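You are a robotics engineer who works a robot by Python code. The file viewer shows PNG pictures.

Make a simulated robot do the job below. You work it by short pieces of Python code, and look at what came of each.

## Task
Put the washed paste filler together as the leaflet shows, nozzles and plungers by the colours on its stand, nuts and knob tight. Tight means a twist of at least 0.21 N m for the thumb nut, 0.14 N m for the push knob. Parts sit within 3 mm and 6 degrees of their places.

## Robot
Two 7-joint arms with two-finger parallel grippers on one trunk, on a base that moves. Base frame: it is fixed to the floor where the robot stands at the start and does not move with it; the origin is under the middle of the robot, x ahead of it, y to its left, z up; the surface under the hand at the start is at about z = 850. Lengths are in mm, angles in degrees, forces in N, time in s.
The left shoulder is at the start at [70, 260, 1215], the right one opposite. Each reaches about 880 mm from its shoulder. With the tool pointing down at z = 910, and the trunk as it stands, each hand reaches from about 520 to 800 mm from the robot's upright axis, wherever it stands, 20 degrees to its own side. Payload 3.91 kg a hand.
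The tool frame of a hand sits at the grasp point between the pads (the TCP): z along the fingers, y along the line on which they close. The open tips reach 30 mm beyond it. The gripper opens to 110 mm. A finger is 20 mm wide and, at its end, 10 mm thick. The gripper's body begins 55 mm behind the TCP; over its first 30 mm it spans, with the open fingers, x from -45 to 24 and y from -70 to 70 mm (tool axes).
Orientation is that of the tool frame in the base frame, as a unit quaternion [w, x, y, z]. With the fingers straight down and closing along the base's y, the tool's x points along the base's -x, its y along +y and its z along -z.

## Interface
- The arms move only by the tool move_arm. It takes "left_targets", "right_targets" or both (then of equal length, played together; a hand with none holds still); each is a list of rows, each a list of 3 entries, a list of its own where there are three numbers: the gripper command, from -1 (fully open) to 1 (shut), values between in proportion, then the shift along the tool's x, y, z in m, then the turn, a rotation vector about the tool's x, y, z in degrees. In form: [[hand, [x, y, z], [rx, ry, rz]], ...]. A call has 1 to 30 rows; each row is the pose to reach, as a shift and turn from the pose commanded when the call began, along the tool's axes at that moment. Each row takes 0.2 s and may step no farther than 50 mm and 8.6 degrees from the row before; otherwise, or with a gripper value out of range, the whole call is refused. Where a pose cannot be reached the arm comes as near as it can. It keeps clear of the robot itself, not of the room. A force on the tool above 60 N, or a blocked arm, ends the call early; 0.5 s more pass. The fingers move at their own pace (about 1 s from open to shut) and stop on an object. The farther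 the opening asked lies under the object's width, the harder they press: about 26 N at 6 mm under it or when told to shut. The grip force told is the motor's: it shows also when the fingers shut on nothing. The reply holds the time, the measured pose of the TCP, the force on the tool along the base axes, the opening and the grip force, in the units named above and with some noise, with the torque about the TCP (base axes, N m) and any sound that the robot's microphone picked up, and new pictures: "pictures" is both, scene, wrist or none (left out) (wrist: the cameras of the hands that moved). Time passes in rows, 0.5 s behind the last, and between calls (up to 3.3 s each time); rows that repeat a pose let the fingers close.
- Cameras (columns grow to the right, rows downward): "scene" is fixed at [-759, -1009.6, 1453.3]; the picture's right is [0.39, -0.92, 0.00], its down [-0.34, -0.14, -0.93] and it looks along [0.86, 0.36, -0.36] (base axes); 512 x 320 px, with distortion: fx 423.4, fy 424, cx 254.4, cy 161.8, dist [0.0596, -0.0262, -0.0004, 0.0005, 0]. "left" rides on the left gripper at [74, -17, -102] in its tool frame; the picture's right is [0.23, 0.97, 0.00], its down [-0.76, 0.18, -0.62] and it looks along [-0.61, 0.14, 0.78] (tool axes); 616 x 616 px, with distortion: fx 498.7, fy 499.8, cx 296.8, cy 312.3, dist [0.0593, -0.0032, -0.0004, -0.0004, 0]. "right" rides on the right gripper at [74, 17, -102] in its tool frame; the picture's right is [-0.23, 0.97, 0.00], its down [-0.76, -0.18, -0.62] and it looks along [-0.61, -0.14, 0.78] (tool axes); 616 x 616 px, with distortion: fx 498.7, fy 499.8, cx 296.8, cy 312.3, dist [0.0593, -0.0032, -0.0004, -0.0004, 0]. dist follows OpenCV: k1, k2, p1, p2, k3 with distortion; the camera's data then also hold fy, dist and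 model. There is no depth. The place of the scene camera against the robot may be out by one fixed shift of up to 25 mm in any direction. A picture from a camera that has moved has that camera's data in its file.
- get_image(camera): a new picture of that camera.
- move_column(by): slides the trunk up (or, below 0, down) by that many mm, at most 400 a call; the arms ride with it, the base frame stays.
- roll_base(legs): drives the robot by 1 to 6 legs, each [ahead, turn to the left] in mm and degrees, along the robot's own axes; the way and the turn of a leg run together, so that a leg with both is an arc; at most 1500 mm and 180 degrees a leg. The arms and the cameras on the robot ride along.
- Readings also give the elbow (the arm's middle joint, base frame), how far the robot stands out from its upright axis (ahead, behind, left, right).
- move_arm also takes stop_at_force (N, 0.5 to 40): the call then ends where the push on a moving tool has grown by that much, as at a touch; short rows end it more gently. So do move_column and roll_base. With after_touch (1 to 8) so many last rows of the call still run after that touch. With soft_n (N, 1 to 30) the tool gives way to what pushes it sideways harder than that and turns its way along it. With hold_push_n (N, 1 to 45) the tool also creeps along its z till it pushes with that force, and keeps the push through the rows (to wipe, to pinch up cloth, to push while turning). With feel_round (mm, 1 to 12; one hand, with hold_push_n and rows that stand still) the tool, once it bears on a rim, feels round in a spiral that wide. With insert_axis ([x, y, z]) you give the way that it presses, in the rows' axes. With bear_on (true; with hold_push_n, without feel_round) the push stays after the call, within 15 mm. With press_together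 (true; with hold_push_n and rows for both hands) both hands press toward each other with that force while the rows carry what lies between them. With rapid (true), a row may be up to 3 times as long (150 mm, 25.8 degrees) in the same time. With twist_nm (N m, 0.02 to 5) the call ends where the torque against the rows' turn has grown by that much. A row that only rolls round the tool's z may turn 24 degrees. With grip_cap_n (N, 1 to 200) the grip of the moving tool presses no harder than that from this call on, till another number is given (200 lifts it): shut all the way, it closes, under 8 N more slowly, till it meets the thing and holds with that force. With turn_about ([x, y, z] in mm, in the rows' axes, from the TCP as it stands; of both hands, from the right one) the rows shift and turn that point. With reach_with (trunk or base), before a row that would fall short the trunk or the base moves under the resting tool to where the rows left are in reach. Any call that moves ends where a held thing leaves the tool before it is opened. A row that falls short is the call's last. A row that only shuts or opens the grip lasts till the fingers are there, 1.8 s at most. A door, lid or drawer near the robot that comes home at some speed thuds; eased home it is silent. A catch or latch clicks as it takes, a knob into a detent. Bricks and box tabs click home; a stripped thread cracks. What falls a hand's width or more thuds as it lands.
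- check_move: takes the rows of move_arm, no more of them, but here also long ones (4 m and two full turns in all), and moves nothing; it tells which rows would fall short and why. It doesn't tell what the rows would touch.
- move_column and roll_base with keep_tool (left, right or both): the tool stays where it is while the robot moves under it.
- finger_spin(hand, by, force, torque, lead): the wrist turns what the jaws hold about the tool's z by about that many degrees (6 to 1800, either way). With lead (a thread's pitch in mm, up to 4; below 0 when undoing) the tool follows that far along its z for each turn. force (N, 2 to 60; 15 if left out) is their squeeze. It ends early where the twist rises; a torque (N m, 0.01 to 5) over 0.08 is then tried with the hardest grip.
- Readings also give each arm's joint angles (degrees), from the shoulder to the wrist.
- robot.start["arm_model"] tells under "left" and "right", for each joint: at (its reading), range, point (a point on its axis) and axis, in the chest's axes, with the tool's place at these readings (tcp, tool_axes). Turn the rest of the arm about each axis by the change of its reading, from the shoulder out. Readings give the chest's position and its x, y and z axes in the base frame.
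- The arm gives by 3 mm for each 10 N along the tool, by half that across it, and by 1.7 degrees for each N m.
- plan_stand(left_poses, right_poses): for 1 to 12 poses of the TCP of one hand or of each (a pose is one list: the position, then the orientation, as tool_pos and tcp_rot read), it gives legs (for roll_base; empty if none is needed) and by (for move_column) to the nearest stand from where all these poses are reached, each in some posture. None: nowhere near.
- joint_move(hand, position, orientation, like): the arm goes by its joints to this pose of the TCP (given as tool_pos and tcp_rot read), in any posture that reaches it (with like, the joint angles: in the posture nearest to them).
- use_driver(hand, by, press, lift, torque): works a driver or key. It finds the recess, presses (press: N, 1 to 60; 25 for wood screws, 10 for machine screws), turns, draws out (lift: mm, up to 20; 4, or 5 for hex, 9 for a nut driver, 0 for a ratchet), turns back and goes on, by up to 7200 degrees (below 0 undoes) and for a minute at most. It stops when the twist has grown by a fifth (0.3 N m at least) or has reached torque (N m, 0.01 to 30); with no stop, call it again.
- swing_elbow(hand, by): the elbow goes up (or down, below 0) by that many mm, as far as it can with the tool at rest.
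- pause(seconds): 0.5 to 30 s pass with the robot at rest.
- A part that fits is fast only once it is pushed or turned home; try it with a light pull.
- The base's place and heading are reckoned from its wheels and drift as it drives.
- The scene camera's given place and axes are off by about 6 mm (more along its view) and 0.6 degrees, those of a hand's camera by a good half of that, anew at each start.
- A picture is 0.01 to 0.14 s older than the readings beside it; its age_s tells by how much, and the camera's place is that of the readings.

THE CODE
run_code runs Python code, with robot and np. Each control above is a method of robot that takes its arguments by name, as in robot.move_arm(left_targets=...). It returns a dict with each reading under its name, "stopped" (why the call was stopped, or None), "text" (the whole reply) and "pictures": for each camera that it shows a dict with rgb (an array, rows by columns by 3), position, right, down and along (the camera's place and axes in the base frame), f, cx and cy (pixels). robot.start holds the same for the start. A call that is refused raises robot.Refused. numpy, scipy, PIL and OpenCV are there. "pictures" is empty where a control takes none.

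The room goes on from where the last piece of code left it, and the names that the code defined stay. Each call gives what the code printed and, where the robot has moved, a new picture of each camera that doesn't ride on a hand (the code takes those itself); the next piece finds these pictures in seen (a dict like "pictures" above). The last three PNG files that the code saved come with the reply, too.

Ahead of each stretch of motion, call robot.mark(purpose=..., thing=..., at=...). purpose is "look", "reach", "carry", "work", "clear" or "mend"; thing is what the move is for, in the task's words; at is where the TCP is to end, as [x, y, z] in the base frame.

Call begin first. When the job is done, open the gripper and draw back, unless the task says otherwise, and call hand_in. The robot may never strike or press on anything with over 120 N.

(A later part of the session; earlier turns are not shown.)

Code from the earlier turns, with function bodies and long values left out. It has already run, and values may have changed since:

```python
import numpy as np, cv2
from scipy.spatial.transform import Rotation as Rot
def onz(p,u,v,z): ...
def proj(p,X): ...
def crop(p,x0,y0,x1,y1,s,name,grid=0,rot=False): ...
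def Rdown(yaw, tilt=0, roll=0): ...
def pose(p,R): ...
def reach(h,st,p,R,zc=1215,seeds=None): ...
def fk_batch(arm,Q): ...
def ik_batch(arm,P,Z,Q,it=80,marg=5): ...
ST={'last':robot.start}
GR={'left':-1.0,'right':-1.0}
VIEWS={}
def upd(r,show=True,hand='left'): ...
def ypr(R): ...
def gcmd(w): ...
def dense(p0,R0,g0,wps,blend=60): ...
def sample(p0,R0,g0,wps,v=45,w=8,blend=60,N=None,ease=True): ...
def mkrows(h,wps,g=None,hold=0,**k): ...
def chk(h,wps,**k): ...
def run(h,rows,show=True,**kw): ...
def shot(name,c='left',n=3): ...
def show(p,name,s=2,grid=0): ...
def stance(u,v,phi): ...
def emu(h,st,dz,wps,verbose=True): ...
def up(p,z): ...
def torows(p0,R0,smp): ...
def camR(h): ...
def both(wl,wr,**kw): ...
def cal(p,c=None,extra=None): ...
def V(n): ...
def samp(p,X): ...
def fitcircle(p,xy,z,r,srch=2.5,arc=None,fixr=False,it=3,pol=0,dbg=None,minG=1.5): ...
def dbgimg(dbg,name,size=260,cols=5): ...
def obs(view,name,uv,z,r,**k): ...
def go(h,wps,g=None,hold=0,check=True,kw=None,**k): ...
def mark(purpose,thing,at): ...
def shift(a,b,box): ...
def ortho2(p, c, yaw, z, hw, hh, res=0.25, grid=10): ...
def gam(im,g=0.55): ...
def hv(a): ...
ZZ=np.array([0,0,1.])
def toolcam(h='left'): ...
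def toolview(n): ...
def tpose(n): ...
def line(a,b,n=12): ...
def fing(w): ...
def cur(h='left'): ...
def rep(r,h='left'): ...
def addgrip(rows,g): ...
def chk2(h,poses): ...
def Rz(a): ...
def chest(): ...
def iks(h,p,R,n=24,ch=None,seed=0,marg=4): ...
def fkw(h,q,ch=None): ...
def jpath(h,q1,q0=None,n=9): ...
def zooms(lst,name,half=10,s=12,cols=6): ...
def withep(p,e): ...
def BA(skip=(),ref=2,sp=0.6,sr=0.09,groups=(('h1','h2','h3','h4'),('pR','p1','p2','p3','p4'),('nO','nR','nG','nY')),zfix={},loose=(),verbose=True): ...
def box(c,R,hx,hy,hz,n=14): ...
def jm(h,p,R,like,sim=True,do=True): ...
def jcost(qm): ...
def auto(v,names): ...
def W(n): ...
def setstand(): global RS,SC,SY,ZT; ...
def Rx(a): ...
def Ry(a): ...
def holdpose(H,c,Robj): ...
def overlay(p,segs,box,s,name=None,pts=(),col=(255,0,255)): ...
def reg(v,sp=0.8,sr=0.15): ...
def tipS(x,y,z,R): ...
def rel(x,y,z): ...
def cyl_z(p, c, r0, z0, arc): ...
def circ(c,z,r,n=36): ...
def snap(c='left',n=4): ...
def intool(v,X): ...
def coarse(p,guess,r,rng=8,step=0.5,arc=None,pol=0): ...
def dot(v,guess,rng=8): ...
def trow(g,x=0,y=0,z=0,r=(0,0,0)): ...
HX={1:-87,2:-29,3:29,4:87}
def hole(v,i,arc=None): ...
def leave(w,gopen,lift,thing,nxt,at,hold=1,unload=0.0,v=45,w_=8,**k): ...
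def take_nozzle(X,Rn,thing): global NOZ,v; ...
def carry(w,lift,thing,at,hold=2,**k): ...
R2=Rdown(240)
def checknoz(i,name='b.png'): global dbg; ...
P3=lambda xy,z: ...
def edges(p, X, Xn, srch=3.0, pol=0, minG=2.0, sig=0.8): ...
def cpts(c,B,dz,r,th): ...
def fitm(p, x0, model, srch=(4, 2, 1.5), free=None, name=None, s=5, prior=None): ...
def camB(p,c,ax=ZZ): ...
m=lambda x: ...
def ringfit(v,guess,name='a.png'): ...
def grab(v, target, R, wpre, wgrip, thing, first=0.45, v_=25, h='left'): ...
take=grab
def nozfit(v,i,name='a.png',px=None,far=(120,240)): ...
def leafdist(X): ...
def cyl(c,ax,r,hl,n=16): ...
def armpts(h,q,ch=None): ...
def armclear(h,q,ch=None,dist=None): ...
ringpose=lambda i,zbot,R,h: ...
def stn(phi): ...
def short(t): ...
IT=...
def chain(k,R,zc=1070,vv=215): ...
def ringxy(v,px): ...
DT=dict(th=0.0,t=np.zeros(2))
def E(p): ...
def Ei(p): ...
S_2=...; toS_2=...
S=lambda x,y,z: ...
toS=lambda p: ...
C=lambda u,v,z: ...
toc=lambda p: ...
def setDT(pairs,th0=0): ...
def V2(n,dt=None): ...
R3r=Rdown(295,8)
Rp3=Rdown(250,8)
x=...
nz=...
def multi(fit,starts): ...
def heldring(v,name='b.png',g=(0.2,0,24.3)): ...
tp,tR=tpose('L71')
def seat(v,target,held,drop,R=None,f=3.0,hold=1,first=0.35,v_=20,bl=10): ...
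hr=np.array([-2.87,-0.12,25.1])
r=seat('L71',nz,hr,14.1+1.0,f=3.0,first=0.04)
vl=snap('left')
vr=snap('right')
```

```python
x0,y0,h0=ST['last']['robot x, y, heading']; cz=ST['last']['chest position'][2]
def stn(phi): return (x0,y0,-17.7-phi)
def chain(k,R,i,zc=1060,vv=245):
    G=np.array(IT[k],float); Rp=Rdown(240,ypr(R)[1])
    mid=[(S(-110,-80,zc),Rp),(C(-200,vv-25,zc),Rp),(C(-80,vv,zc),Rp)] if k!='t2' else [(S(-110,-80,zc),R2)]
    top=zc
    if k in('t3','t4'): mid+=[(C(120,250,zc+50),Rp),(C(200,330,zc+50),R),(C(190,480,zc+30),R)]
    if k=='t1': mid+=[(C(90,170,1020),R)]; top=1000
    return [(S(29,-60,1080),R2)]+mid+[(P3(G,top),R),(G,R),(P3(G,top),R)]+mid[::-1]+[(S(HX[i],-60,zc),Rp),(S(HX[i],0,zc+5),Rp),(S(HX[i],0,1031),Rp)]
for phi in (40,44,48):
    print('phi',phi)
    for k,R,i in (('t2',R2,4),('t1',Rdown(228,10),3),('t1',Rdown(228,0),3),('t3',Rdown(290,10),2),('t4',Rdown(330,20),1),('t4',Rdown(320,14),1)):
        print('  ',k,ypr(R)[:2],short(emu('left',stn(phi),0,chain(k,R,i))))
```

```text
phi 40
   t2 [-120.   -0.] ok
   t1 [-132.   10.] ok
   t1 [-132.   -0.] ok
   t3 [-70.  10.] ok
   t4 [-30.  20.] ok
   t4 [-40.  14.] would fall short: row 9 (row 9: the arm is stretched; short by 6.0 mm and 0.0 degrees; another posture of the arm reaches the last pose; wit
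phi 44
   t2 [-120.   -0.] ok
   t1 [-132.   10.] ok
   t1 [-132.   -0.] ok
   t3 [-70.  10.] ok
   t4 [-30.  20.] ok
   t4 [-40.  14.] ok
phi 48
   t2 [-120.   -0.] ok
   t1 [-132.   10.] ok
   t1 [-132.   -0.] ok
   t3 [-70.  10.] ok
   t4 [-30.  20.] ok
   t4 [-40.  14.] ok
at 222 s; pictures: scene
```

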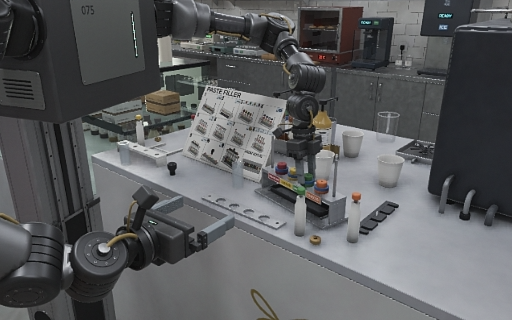

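```python
B0=np.array([x0,y0,0]); T2=E(np.array([441,-448,1010.])); pre=Rz(-25)@(T2-B0)+B0; print(pre,toS(pre))
g56=gcmd(56)
r=leave([(P3(pre,1012),Rdown(215),g56)],gcmd(54),50,'seal ring','barrel',P3(T2,936),hold=0)
if r and not r['stopped']:
    r=upd(robot.roll_base(legs=[[0,25]])); ST['epoch']=4; print(r['robot x, y, heading'])
    vl=snap('left'); vr=snap('right'); print(vl,vr); show(VIEWS[vl],'a.png',1.5,grid=50); show(VIEWS[vr],'b.png',1.5,grid=50)
```

```text
[ 310.22893833 -609.13580088 1010.        ] [ -19.78937855 -111.0341876  1010.        ]
t=224.4 stop=None left p=[ 310.8 -608.5 1012.9] ytr=[-144.81, 0.0, 0.04] F=[-0.3, 0.2, 0.6] T=[0.06, -0.01, 0.0] w=55.7 g=0.1 q=[84.5, 43.0, -111.4, 123.0, -70.8, -16.9, 109.8] chest z=1399.7
t=226.5 stop=None left p=[ 443.4 -446.2 1013.7] ytr=[-119.94, 0.04, 0.02] F=[-0.1, 0.1, -0.2] T=[0.02, 0.0, 0.01] w=55.7 g=0.1 q=[84.5, 43.2, -111.3, 123.0, -70.8, -16.9, 109.7] chest z=1399.3
[9.9, -230.8, -61.9]
L73 R73
at 227 s; pictures: scene, a.png, b.png
```

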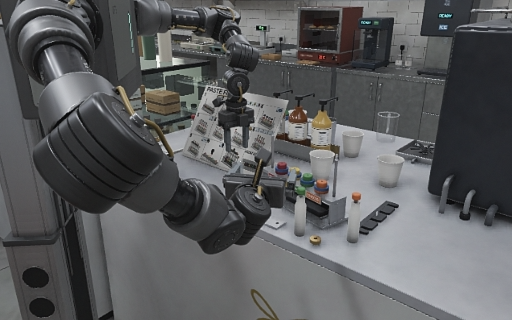

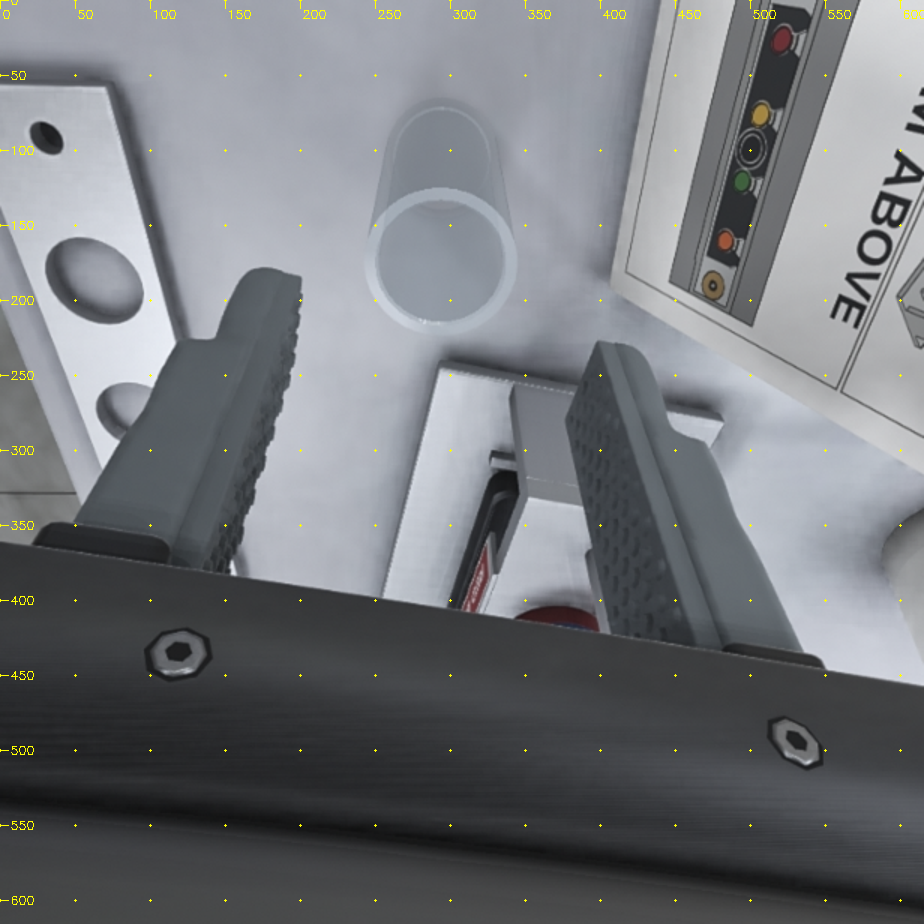

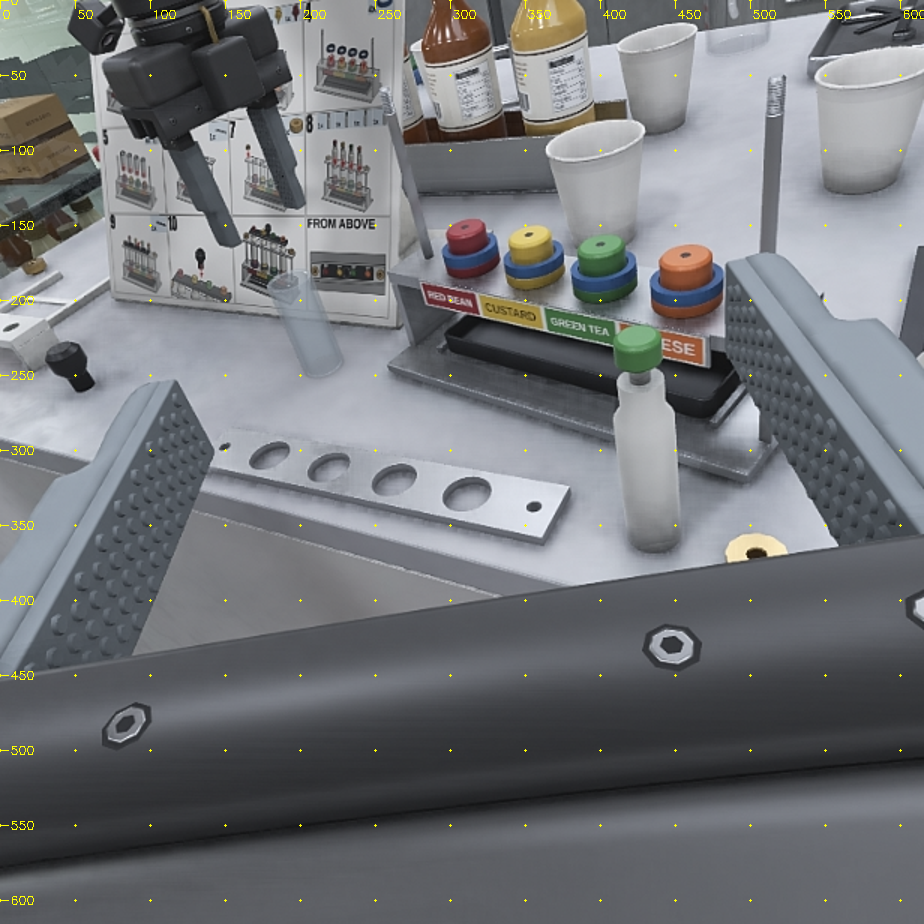

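```python
prs=[]
for i in (2,3,4):
    a=dot('R67',S_2(HX[i],0,960),6); b=dot('R73',S_2(HX[i],0,960),9); print(i,toS_2(a['c']).round(1),toS_2(b['c']).round(1),a['inl'],b['inl']); prs.append((a['c'],b['c']))
p=V('L73'); c=onz(p,294,173,935); B=camB(p,c); dbg=[]
m=lambda x:[(x[:3],B,0,x[3],(0,357),0),(x[:3],B,0,x[4],(0,357),0),(x[:3],B,851-x[2],x[4],(-70,70),0)]
x,inl=multi(lambda s:fitm(p,s,m,srch=(2.5,1.5,1.2)),[np.r_[onz(p,294,173,z),18*(1116-z)/181,15.7*(1116-z)/181] for z in (925,930,935,940)])
x,inl=fitm(p,x,m,srch=(1.2,),name='a.png',s=5.5); print(x.round(2),inl)
pp=dict(p); a=p['rgb'][50:240,230:360].astype(float); a=np.clip((a-a.mean((0,1)))*5+128,0,255).astype(np.uint8); crop(a,0,0,130,190,5,'b.png')
```

```text
2 [-30.5   3.7 960. ] [-32.2   4.4 960. ] 1.0 1.0
3 [ 27.8   2.8 960. ] [ 26.    3.9 960. ] 1.0 1.0
4 [ 86.3   2.6 960. ] [ 85.    3.5 960. ] 1.0 0.9888888888888889
[ 441.56 -449.92  932.17   18.92   16.04] 0.66
at 227 s; pictures: a.png, b.png
```

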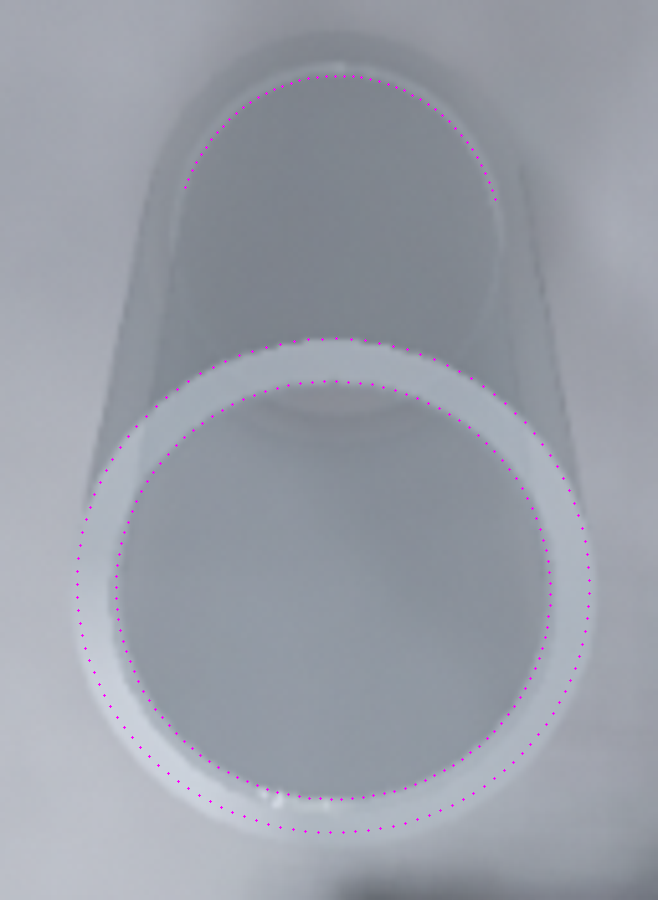

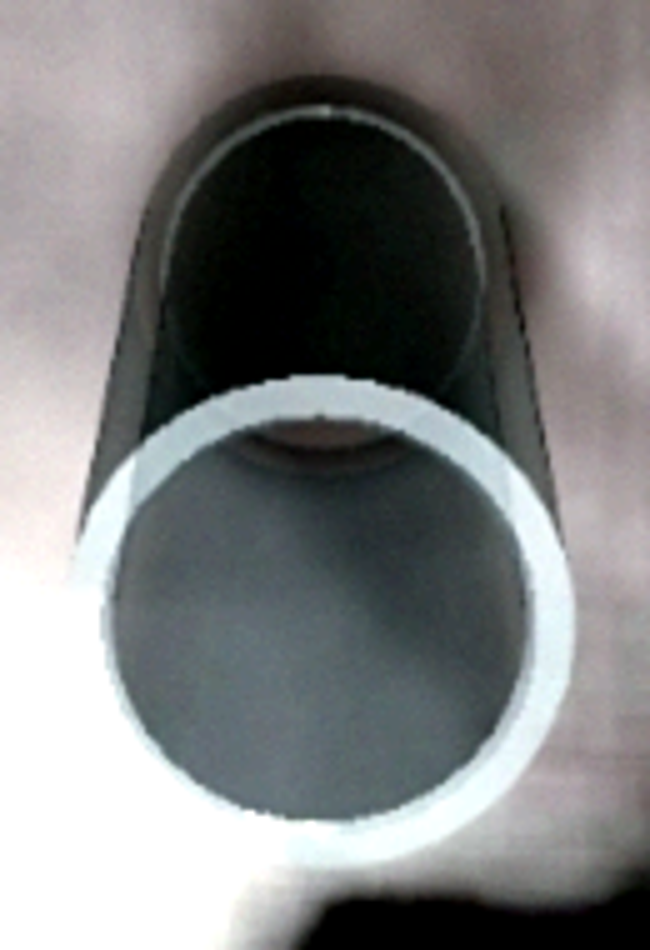

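```python
DT['th']=0.0; DT['t']=np.zeros(2); setDT(prs)
pr=V('R73'); a=pr['rgb'][170:260,170:240].astype(float); a=np.clip((a-a.mean((0,1)))*2.5+128,0,255).astype(np.uint8); pp=pr['rgb'].copy(); pp[170:260,170:240]=a; crop(pp,170,170,240,260,10,'b.png',grid=10)
m=lambda x:[(x[:3],B,0,x[3],(-70,70),0),(x[:3],B,0,x[3],(100,260),0),(x[:3],B,0,x[4],(0,357),0),(x[:3],B,851-x[2],x[3],(-80,80),0)]
for z in (926,929,932,935,938):
    x,inl=fitm(p,np.r_[onz(p,294,173.3,z),19.2*(1116-z)/184,16*(1116-z)/184],m,srch=(2.5,1.5,1.2)); print(x.round(2),inl)
x,inl=fitm(p,x,m,srch=(1.2,),name='a.png',s=5.5); print(proj(pr,x[:3]),proj(pr,np.r_[x[:2],851]))
```

```text
DT [ 0.16  0.23 -0.08] [ 0.  -0.1 -0.3 -0.   0.3  0.1  0.1 -0. ]
[ 440.84 -452.18  926.68   19.49   16.54] 0.61
[ 441.6  -449.89  932.3    19.78   16.04] 0.67
[ 441.6  -449.9   932.26   19.78   16.05] 0.67
[ 441.93 -448.7   935.14   18.63   15.79] 0.62
[ 442.17 -448.08  936.65   18.46   15.65] 0.57
[[192.3194446  187.03427426]] [[215.6577777  243.91021121]]
at 227 s; pictures: b.png, a.png
```

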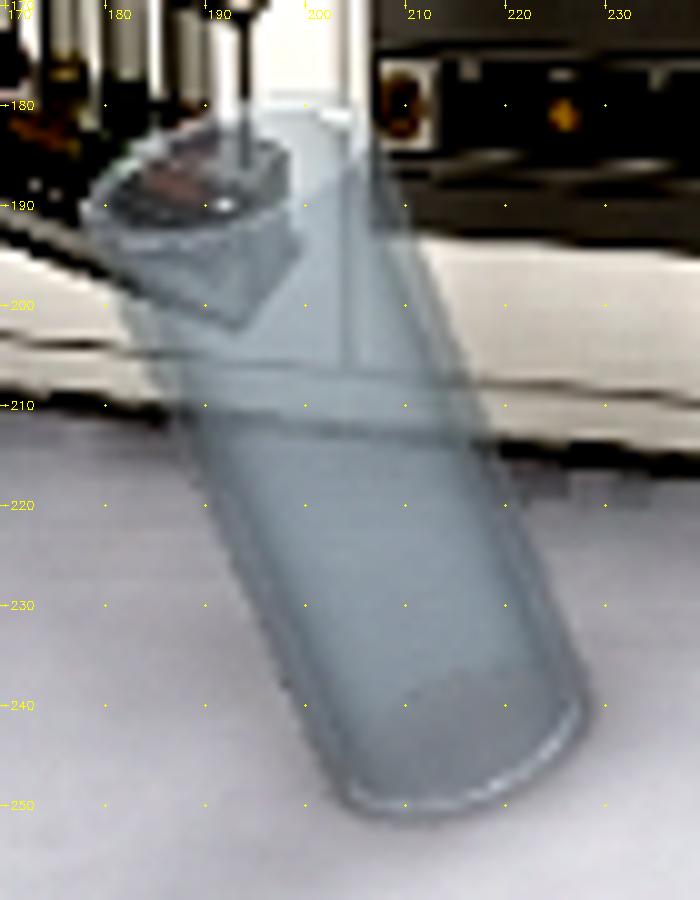

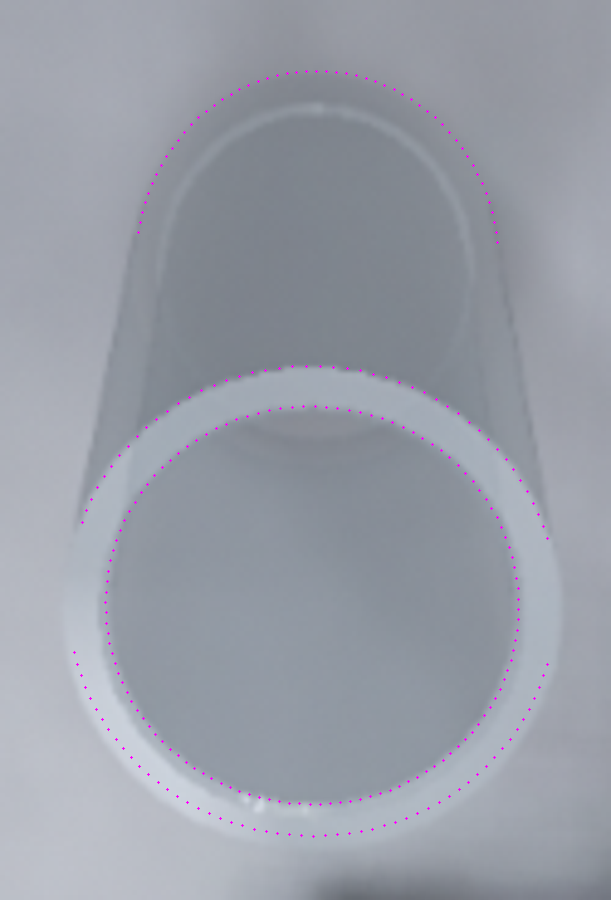

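```python
r=take('L73',[441.9,-448.7,936.0],R2,52,33.5,'barrel',first=0.4,v_=30)
vl=snap('left',8); vr=snap('right'); print(vl,vr); show(VIEWS[vl],'a.png',1.5,grid=50); crop(VIEWS[vr],130,130,270,270,6,'b.png')
```

```text
shift [ -1.5  -2.3 -77.8]
t=229.0 stop=None left p=[ 441.1 -448.   934.5] ytr=[-119.89, -0.06, -0.01] F=[0.0, 0.1, 0.5] T=[0.03, 0.01, -0.02] w=37.3 g=15.5 q=[74.0, 41.0, -112.3, 112.2, -63.4, -23.2, 100.1] chest z=1398.2
L74 R74
at 229 s; pictures: scene, a.png, b.png
```

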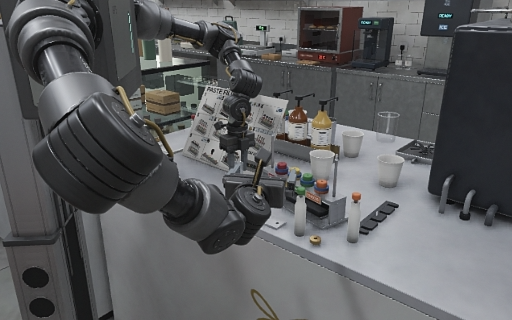

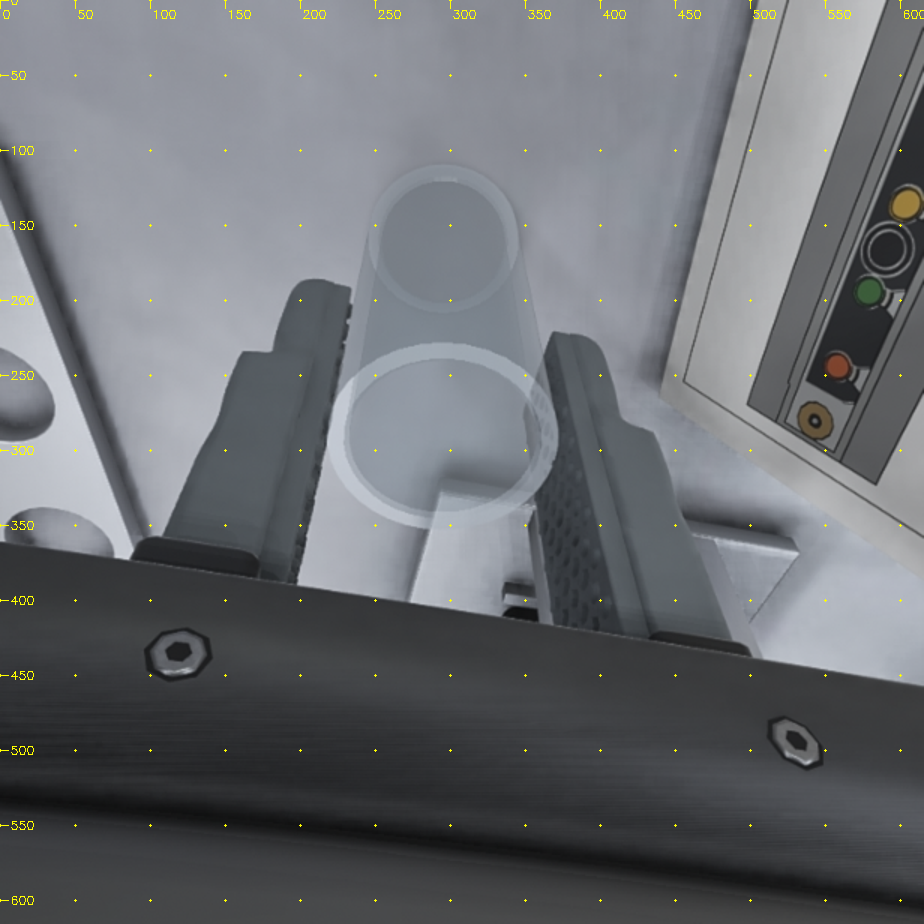

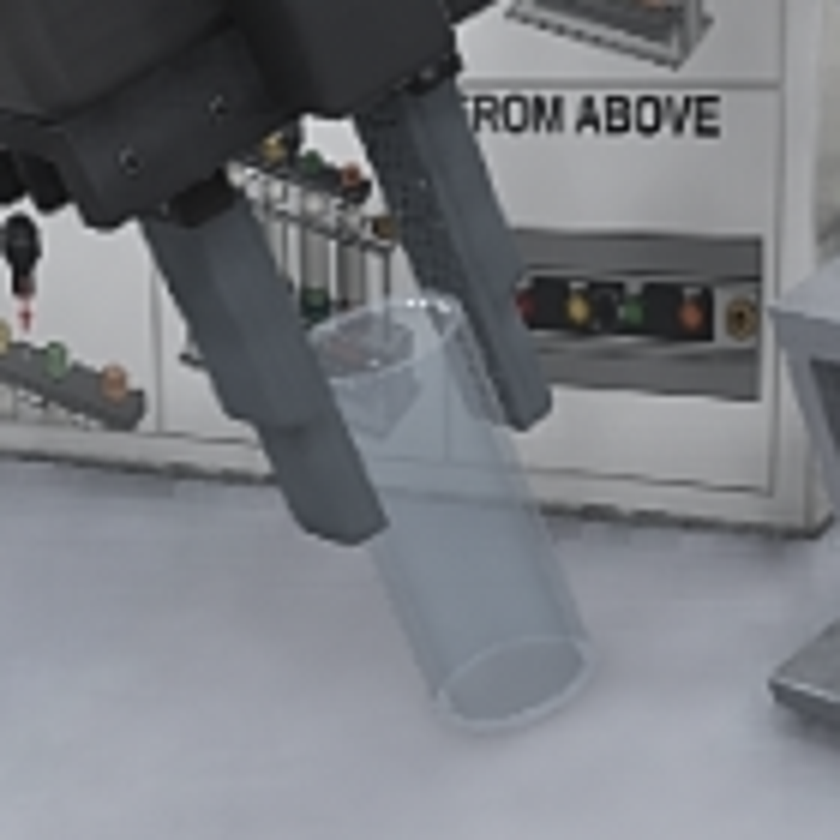

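```python
def heldtube(v,gt=(0,0,-0.5),name='b.png',L=None,ax=None):
    p=V(v); tp,tR=tpose(v); c=tp+tR@np.array(gt); B=camB(p,c)
    if L is None:
        m=lambda x:[(x[:3],B,0,19.1,(-65,65),0),(x[:3],B,0,19.1,(115,245),0),(x[3:6],B,0,19.1,(-100,100),0)]
        f=lambda d:np.r_[c+tR[:,0]*d,c+tR[:,0]*d-ZZ*85]; pri=None
    else:
        m=lambda x:[(x[:3],B,0,19.1,(-65,65),0),(x[:3],B,0,19.1,(115,245),0),(x[3:6],B,0,19.1,(-100,100),0)]
        f=lambda d:np.r_[c+tR[:,0]*d,c+tR[:,0]*d-ZZ*L]; pri=lambda x:np.array([(x[2]-x[5]-L)*5])
    x,inl=multi(lambda s:fitm(p,s,m,srch=(3,2,1.5),prior=pri),[f(d) for d in np.arange(-3,3.1,1)])
    x,inl=fitm(p,x,m,srch=(1.5,),name=name,prior=pri,s=3.5); a,b=intool(v,x[:3]),intool(v,x[3:6]); print('tube top',a.round(2),'bottom',b.round(2),'world d',(x[3:6]-x[:3]).round(2),inl); return a,b
ta,tb=heldtube('L74')
```

```text
tube top [ 0.31  0.01 -0.32] bottom [-0.17 -0.14 85.8 ] world d [ -0.34  -0.25 -86.13] 0.88
at 229 s; pictures: b.png
```

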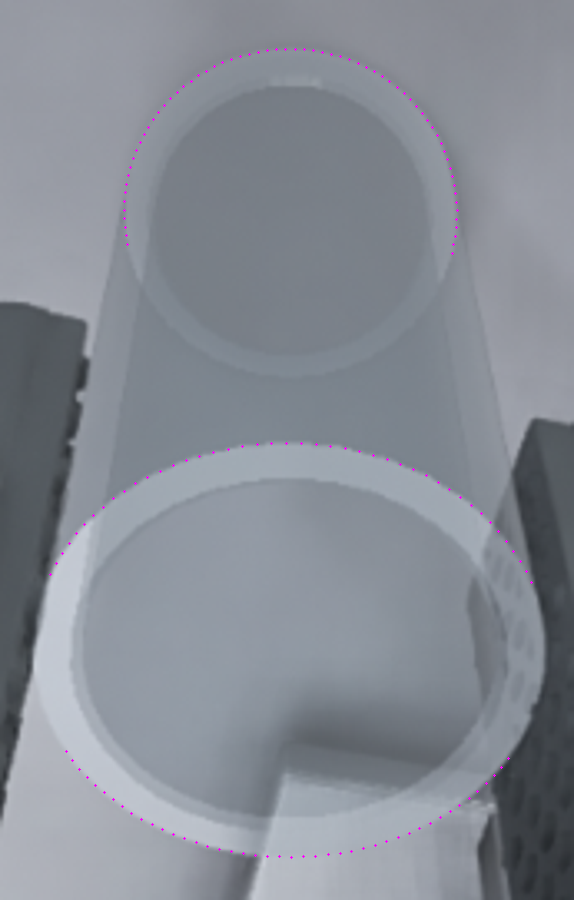

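```python
tubepose=lambda i,zbot,R,b: S(HX[i],0,zbot)-R@b
H=tubepose(4,968,R2,tb); p0,R0=cur('left')
r=carry([(P3(p0,1068),R0,None,55),(S(-110,-75,1072),R2,None,50),(H+ZZ*20,R2,None,12),(H,R2)],40,'barrel',tubepose(4,946.4,R2,tb))
vl=snap('left',8); vr=snap('right'); print(vl,vr); crop(VIEWS[vl],180,30,420,380,2.8,'a.png'); crop(VIEWS[vr],380,20,540,240,4.2,'b.png')
```

```text
t=231.9 stop=None left p=[ 354.4 -755.2 1053.3] ytr=[-119.94, -0.08, 0.16] F=[0.8, 1.1, 0.1] T=[-0.01, -0.05, 0.01] w=37.3 g=15.4 q=[90.7, -5.4, -118.3, 49.7, -68.1, 18.3, 90.5] chest z=1400.3
L75 R75
at 232 s; pictures: scene, a.png, b.png
```

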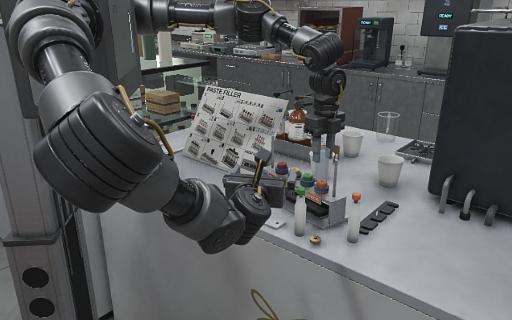

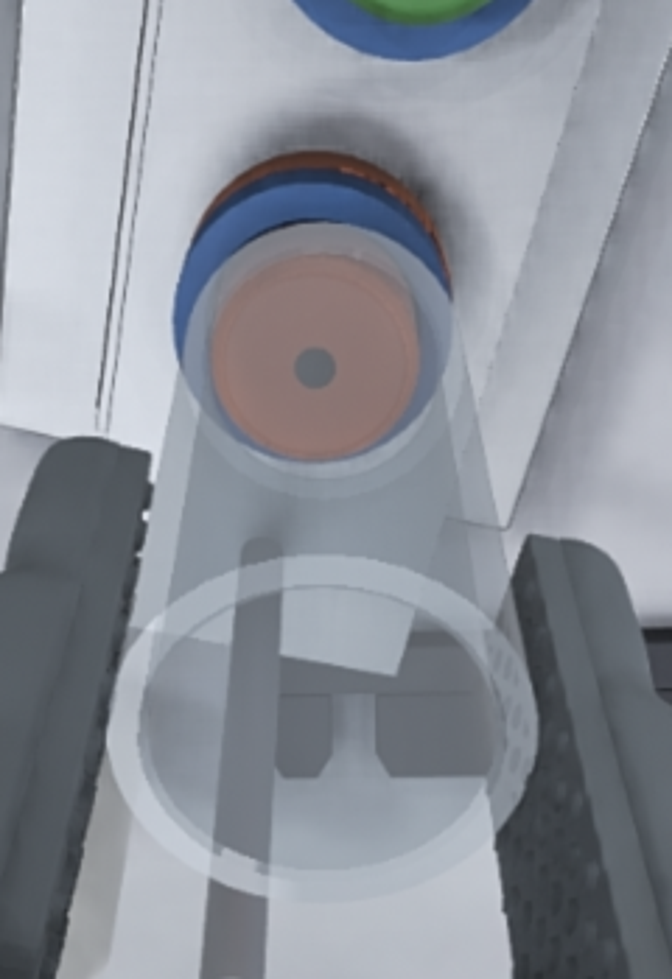

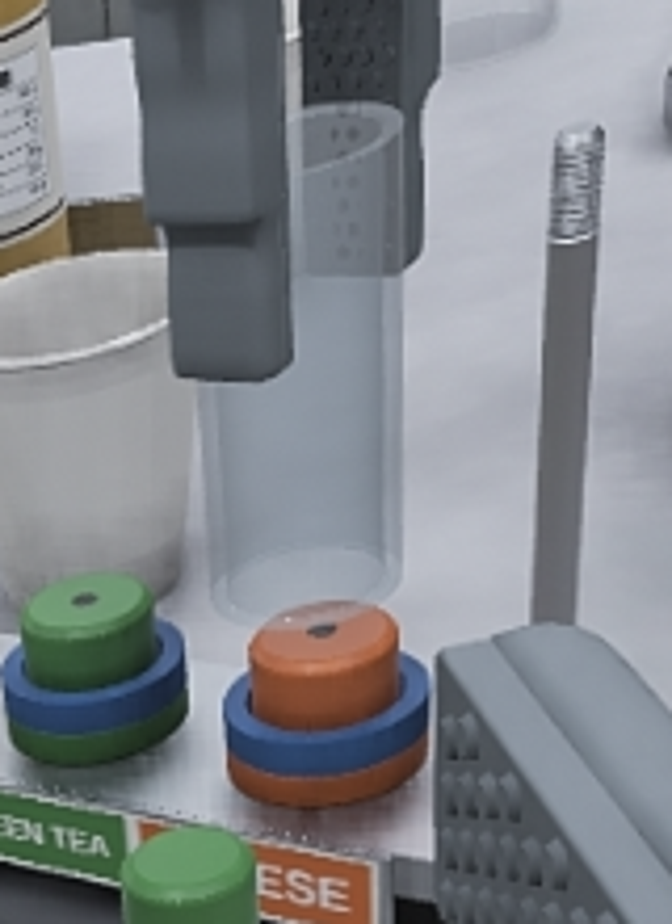

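```python
def nozfit2(v,i,name='a.png'):
    p=V(v); g=coarse(p,S(HX[i],0,959),2.93,rng=5,pol=1); B=camB(p,g); o,d=np.array(p['position']),g-np.array(p['position']); d/=-d[2]
    m=lambda x:[(x[:3],B,0,2.93,(0,357),0),(x[:3],B,-30.1,21,(-50,50),0),(x[:3],B,-2.5,15,(90,270),0)]
    x,inl=multi(lambda s:fitm(p,s,m,srch=(2,1.5)),[g+d*k for k in (-3,-1.5,0,1.5,3)])
    x,inl=fitm(p,x,m,srch=(1.2,),name=name,s=7); print('nozzle',x.round(2),'S',toS(x[:3]).round(2),inl); return x[:3]
nz=nozfit2('L75',4); ta2,tb2=heldtube('L75',L=86)
tp,tR=tpose('L75'); print(nz-(tp+tR@tb),nz-(tp+tR@tb2))
```

```text
nozzle [ 352.55 -758.02  959.38] S [8.8100e+01 6.0000e-02 9.5938e+02] 0.92
tube top [ 0.29  0.   -0.23] bottom [-7.000e-02 -1.000e-01  8.576e+01] world d [-1.000e-02 -2.800e-01 -8.599e+01] 0.89
[-2.06285442 -2.65050884 -8.34892888] [-2.14342898 -2.71553639 -8.39354438]
at 232 s; pictures: a.png, b.png
```

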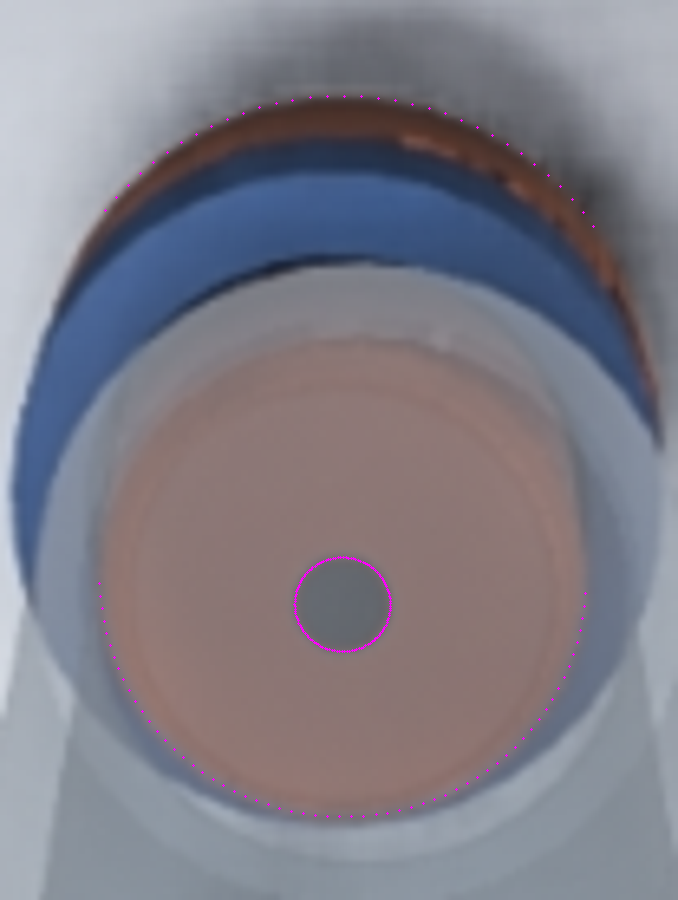

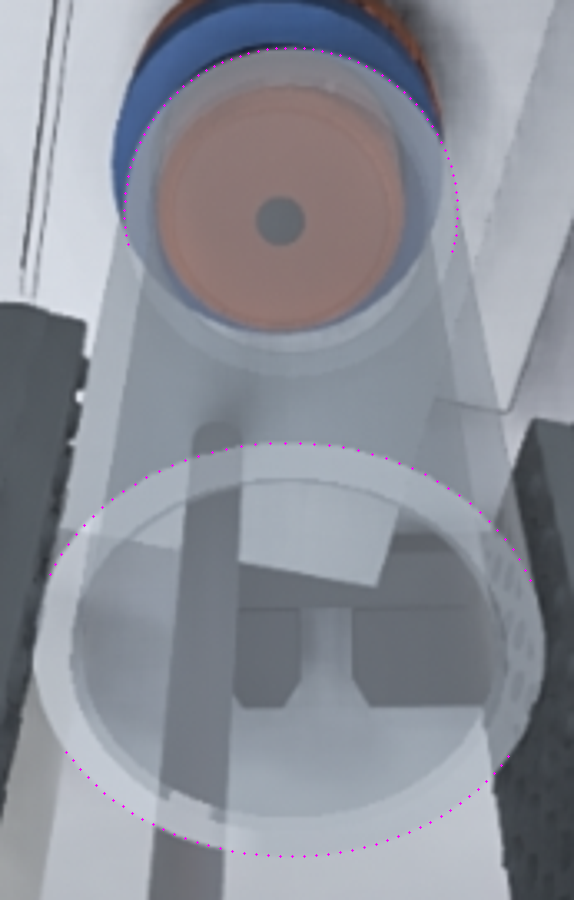

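```python
r=seat('L75',nz,tb2,14.1+2.0,f=3.0,first=0.12)
vl=snap('left',6); vr=snap('right'); print(vl,vr); crop(VIEWS[vl],180,30,420,380,2.8,'a.png'); crop(VIEWS[vr],380,20,540,240,4.2,'b.png')
nz=nozfit2(vl,4,None); tp,tR=tpose(vl); print(nz-(tp+tR@tb2))
```

```text
shift [-2.1 -2.7 -8.4]
t=233.8 stop=stopped in row 4 (left hand): the force on the tool changed by as much as was asked; the commanded pose now lies on the row's line, as far along as the tool got left p=[ 350.8 -759.  1030.6] ytr=[-120.08, -0.19, 0.11] F=[0.5, 0.2, -0.3] T=[0.07, -0.09, 0.01] w=37.3 g=16.1 q=[87.8, -7.8, -120.4, 44.4, -66.7, 19.2, 88.7] chest z=1400.2
   >> ["stopped in row 4 (left hand): the force on the tool changed by as much as was asked; the commanded pose now lies on the row's line, as far along as the tool got"]
L76 R76
nozzle [ 351.73 -758.02  960.92] S [ 8.8500e+01 -6.5000e-01  9.6092e+02] 0.94
[ 0.67933171  0.74103358 15.89802448]
at 234 s; pictures: scene, a.png, b.png
```

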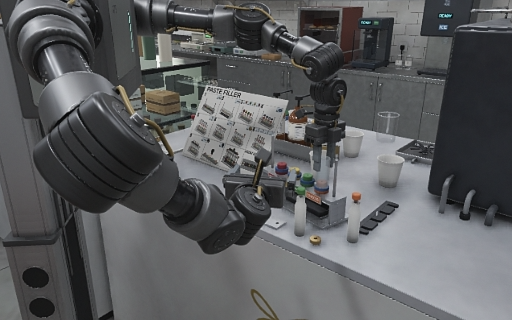

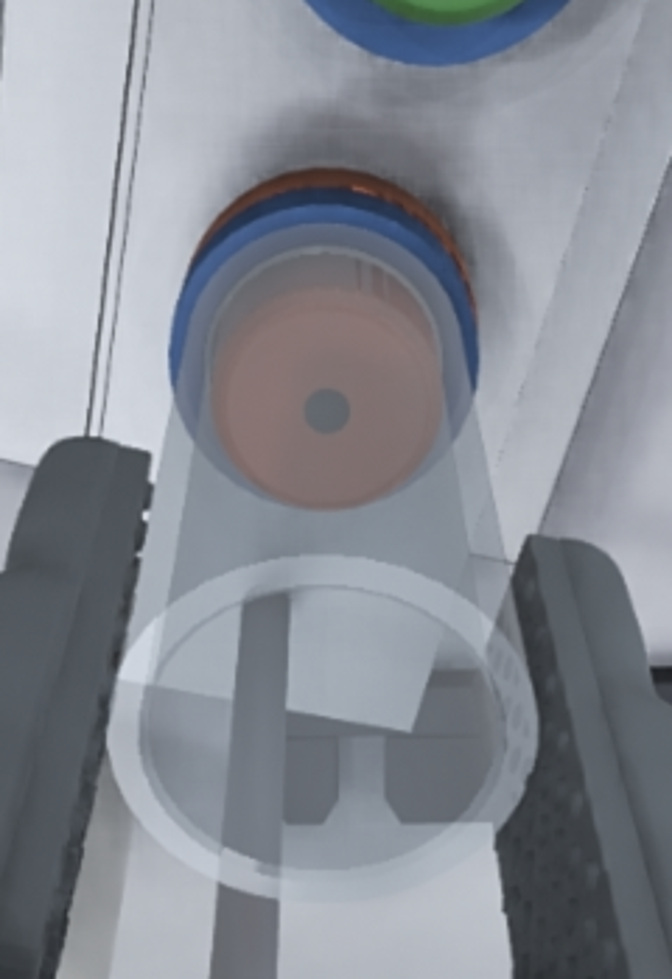

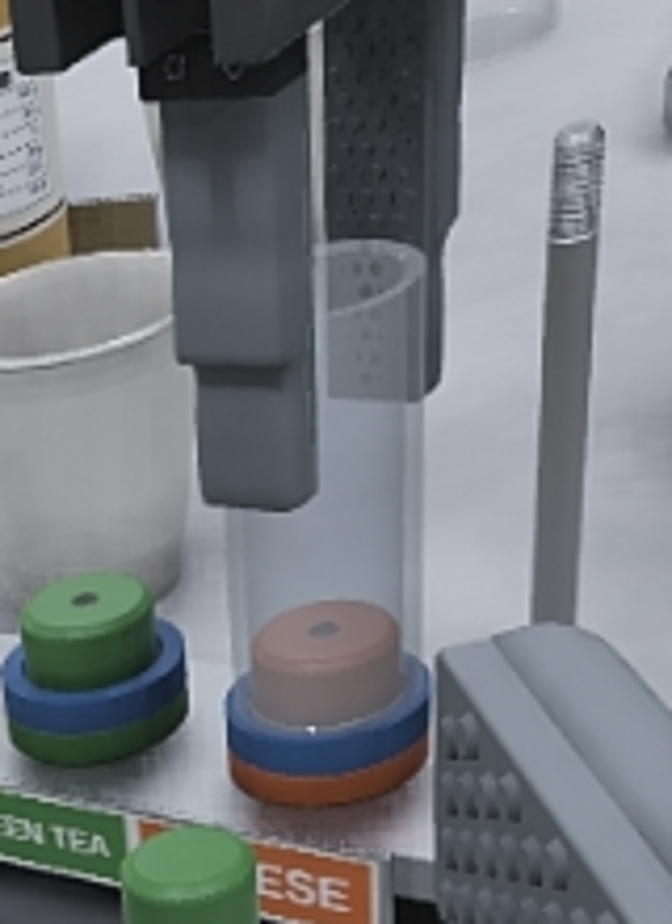

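```python
T1=E(np.array([458.4,33.9,936.])); Rt1=Rdown(228,6)
out=[(S(-110,-80,1070),R2,g56),(C(-200,220,1060),R2,g56),(C(-80,240,1045),R2,g56),(C(95,170,1015),Rt1,g56),(P3(T1,990)-Rt1[:,2]*0,Rt1,g56)]
Rp=Rdown(240,6); p0,R0=cur('left')
w=[(p0+ZZ*50,R0)]+[o[:2] for o in out]+[(T1,Rt1),(P3(T1,1000),Rt1),(C(95,170,1020),Rt1),(C(-80,240,1055),Rp),(C(-200,220,1065),Rp),(S(-110,-80,1070),Rp),(S(29,0,1070),Rp),(S(29,0,1030),Rp)]
t=chk2('left',w); print(t)
if 'every row' in t:
    r=leave(out,gcmd(52),52,'barrel','barrel',T1,hold=2,v=48)
    vl=snap('left',8); print(vl); show(VIEWS[vl],'a.png',1.5,grid=50)
```

```text
every row is in reach
t=239.2 stop=None left p=[456.9  36.  989.9] ytr=[-131.87, 6.01, 0.12] F=[0.5, -0.7, -0.3] T=[0.0, 0.02, 0.01] w=55.3 g=0.0 q=[84.1, 140.1, -133.5, 125.7, -46.9, -15.3, -4.5] chest z=1404.1
L77
at 239 s; pictures: scene, a.png
```

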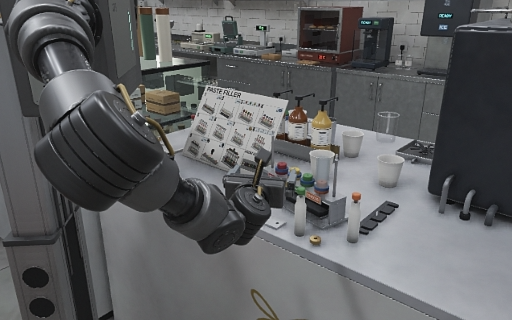

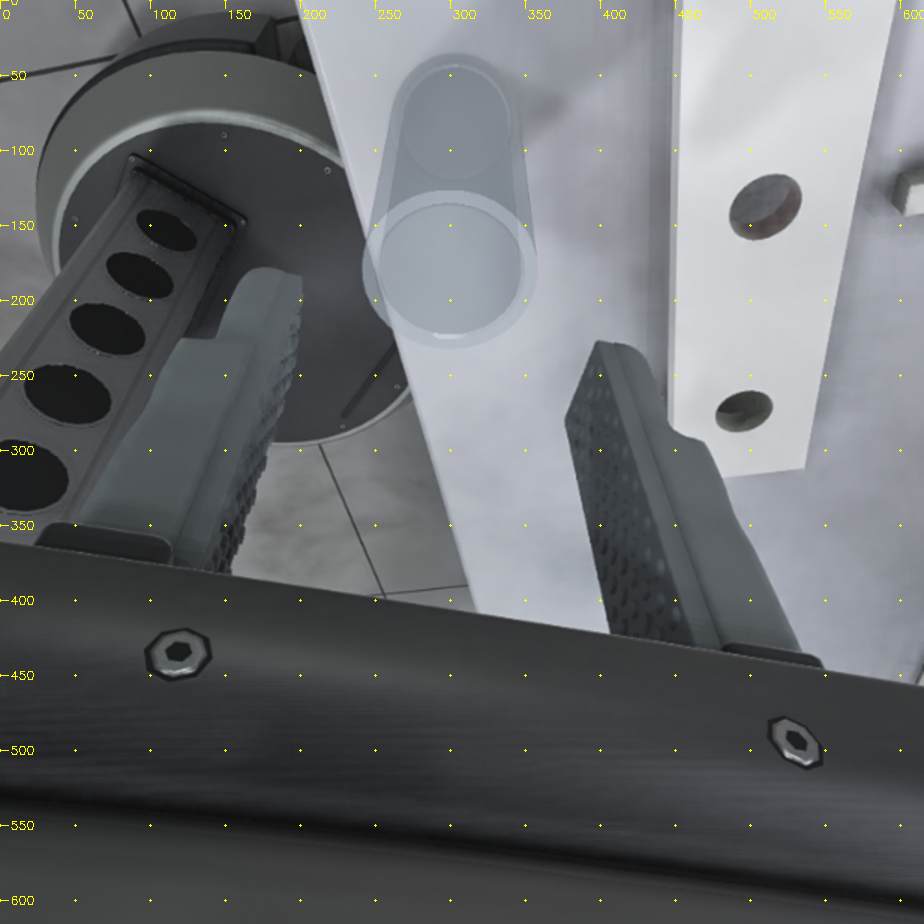

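```python
def tubefit(v,px,name='a.png'):
    p=V(v); c=onz(p,*px,936); B=camB(p,c); o=np.array(p['position']); d=c-o; d/=-d[2]
    m=lambda x:[(x[:3],B,0,19.1,(0,357),0),(x[:3],B,-85.7,19.1,(-85,85),0)]
    x,inl=multi(lambda s:fitm(p,s,m,srch=(2.5,1.5)),[c+d*k+B[:,0]*j for k in (-3,0,3) for j in (-1,0,1)])
    x,inl=fitm(p,x,m,srch=(1.5,),name=name,s=4.5); print('tube',x.round(2),inl); return x
x=tubefit('L77',(300,179))
```

```text
tube [456.87  35.36 934.95] 0.88
at 239 s; pictures: a.png
```

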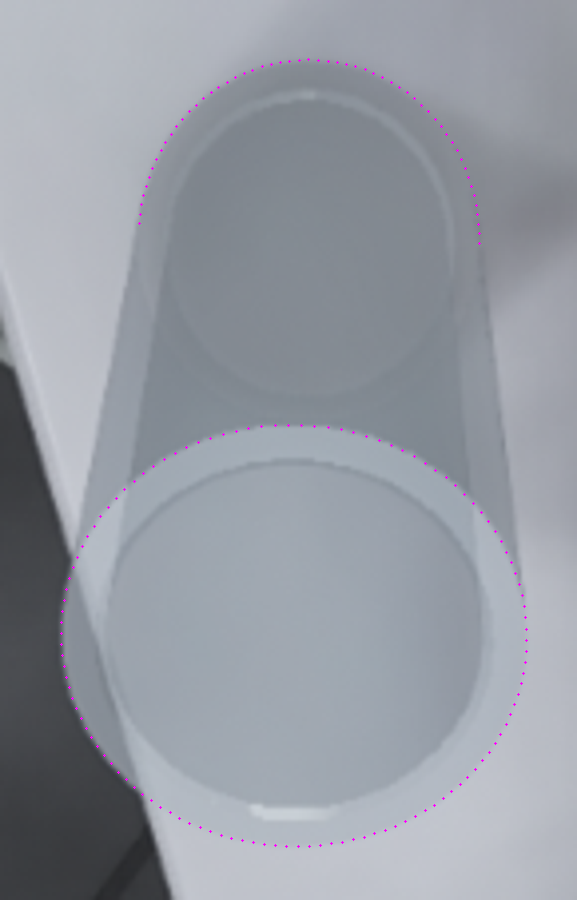

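```python
tgt=lambda x,R: x-ZZ*15-R@np.array([0,0,15.])
r=take('L77',tgt(x,Rt1),Rt1,52,33.5,'barrel',first=0.35,v_=30)
vl=snap('left',8); print(vl); tp,tR=tpose(vl); ta,tb=heldtube(vl,gt=tR.T@(ZZ*15)+[0,0,15],L=86)
p=V('L77'); print('rack hole',onz(p,510,137,880),onz(p,510,137,900))
```

```text
shift [  0.8   0.5 -55.3]
t=241.2 stop=None left p=[457.6  37.2 935.8] ytr=[-132.31, 6.15, -0.02] F=[0.2, 0.7, 0.4] T=[0.0, 0.04, 0.0] w=37.6 g=15.5 q=[93.0, 138.7, -143.8, 118.1, -43.6, -18.0, -10.1] chest z=1404.1
L78
tube top [-0.61 -0.08  0.55] bottom [7.860e+00 5.000e-02 8.613e+01] world d [ -0.43  -0.61 -86.  ] 0.88
rack hole [527.291732   -14.86717469 880.        ] [524.61347174  -2.61028686 900.        ]
at 241 s; pictures: scene, b.png
```

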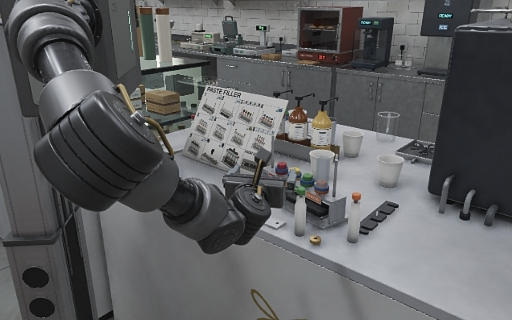

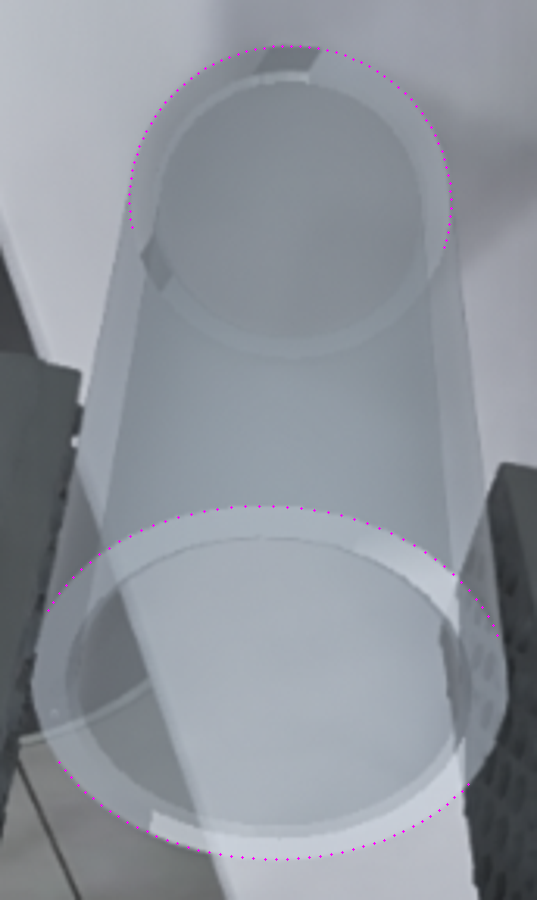

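```python
def Rfor(yaw,a,b):
    # tool orientation at this yaw that sets the held axis a->b straight down
    d=(b-a)/np.linalg.norm(b-a); R=Rdown(yaw,np.degrees(np.arctan2(d[0],d[2]))); w=R@d; ax=np.cross(w,-ZZ)
    return Rot.from_rotvec(ax).as_matrix()@R
Rp=Rfor(240,ta,tb); print(ypr(Rp)); H=tubepose(3,968,Rp,tb); p0,R0=cur('left')
r=carry([(P3(p0,1010),R0,None,22),(C(95,170,1025),Rt1),(C(-80,240,1055),Rp),(C(-200,220,1065),Rp),(S(-110,-75,1072),Rp,None,50),(H+ZZ*20,Rp,None,12),(H,Rp)],30,'barrel',tubepose(3,946.4,Rp,tb),v=48)
vl=snap('left',8); vr=snap('right'); print(vl,vr); crop(VIEWS[vr],340,20,540,240,4.2,'c.png')
nz=nozfit2(vl,3); ta2,tb2=heldtube(vl,gt=ta,L=86); tp,tR=tpose(vl); print(nz-(tp+tR@tb),nz-(tp+tR@tb2))
```

```text
[-1.1999e+02  5.6500e+00 -8.0000e-02]
t=245.8 stop=None left p=[ 386.1 -707.3 1050.6] ytr=[-119.72, 5.68, -0.17] F=[-0.3, 0.4, -0.4] T=[0.0, 0.02, -0.02] w=37.6 g=15.5 q=[87.8, 11.5, -105.8, 72.2, -68.3, 2.6, 93.8] chest z=1403.0
L79 R79
nozzle [ 381.77 -707.1   959.2 ] S [2.939e+01 4.900e-01 9.592e+02] 0.86
tube top [-0.93  0.    1.  ] bottom [7.750e+00 6.000e-02 8.654e+01] world d [-7.000e-02  2.500e-01 -8.598e+01] 0.87
[-3.6961648   0.86099393 -4.9361909 ] [-3.63817055  0.99603544 -4.54139705]
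at 246 s; pictures: scene, c.png, a.png, b.png
```

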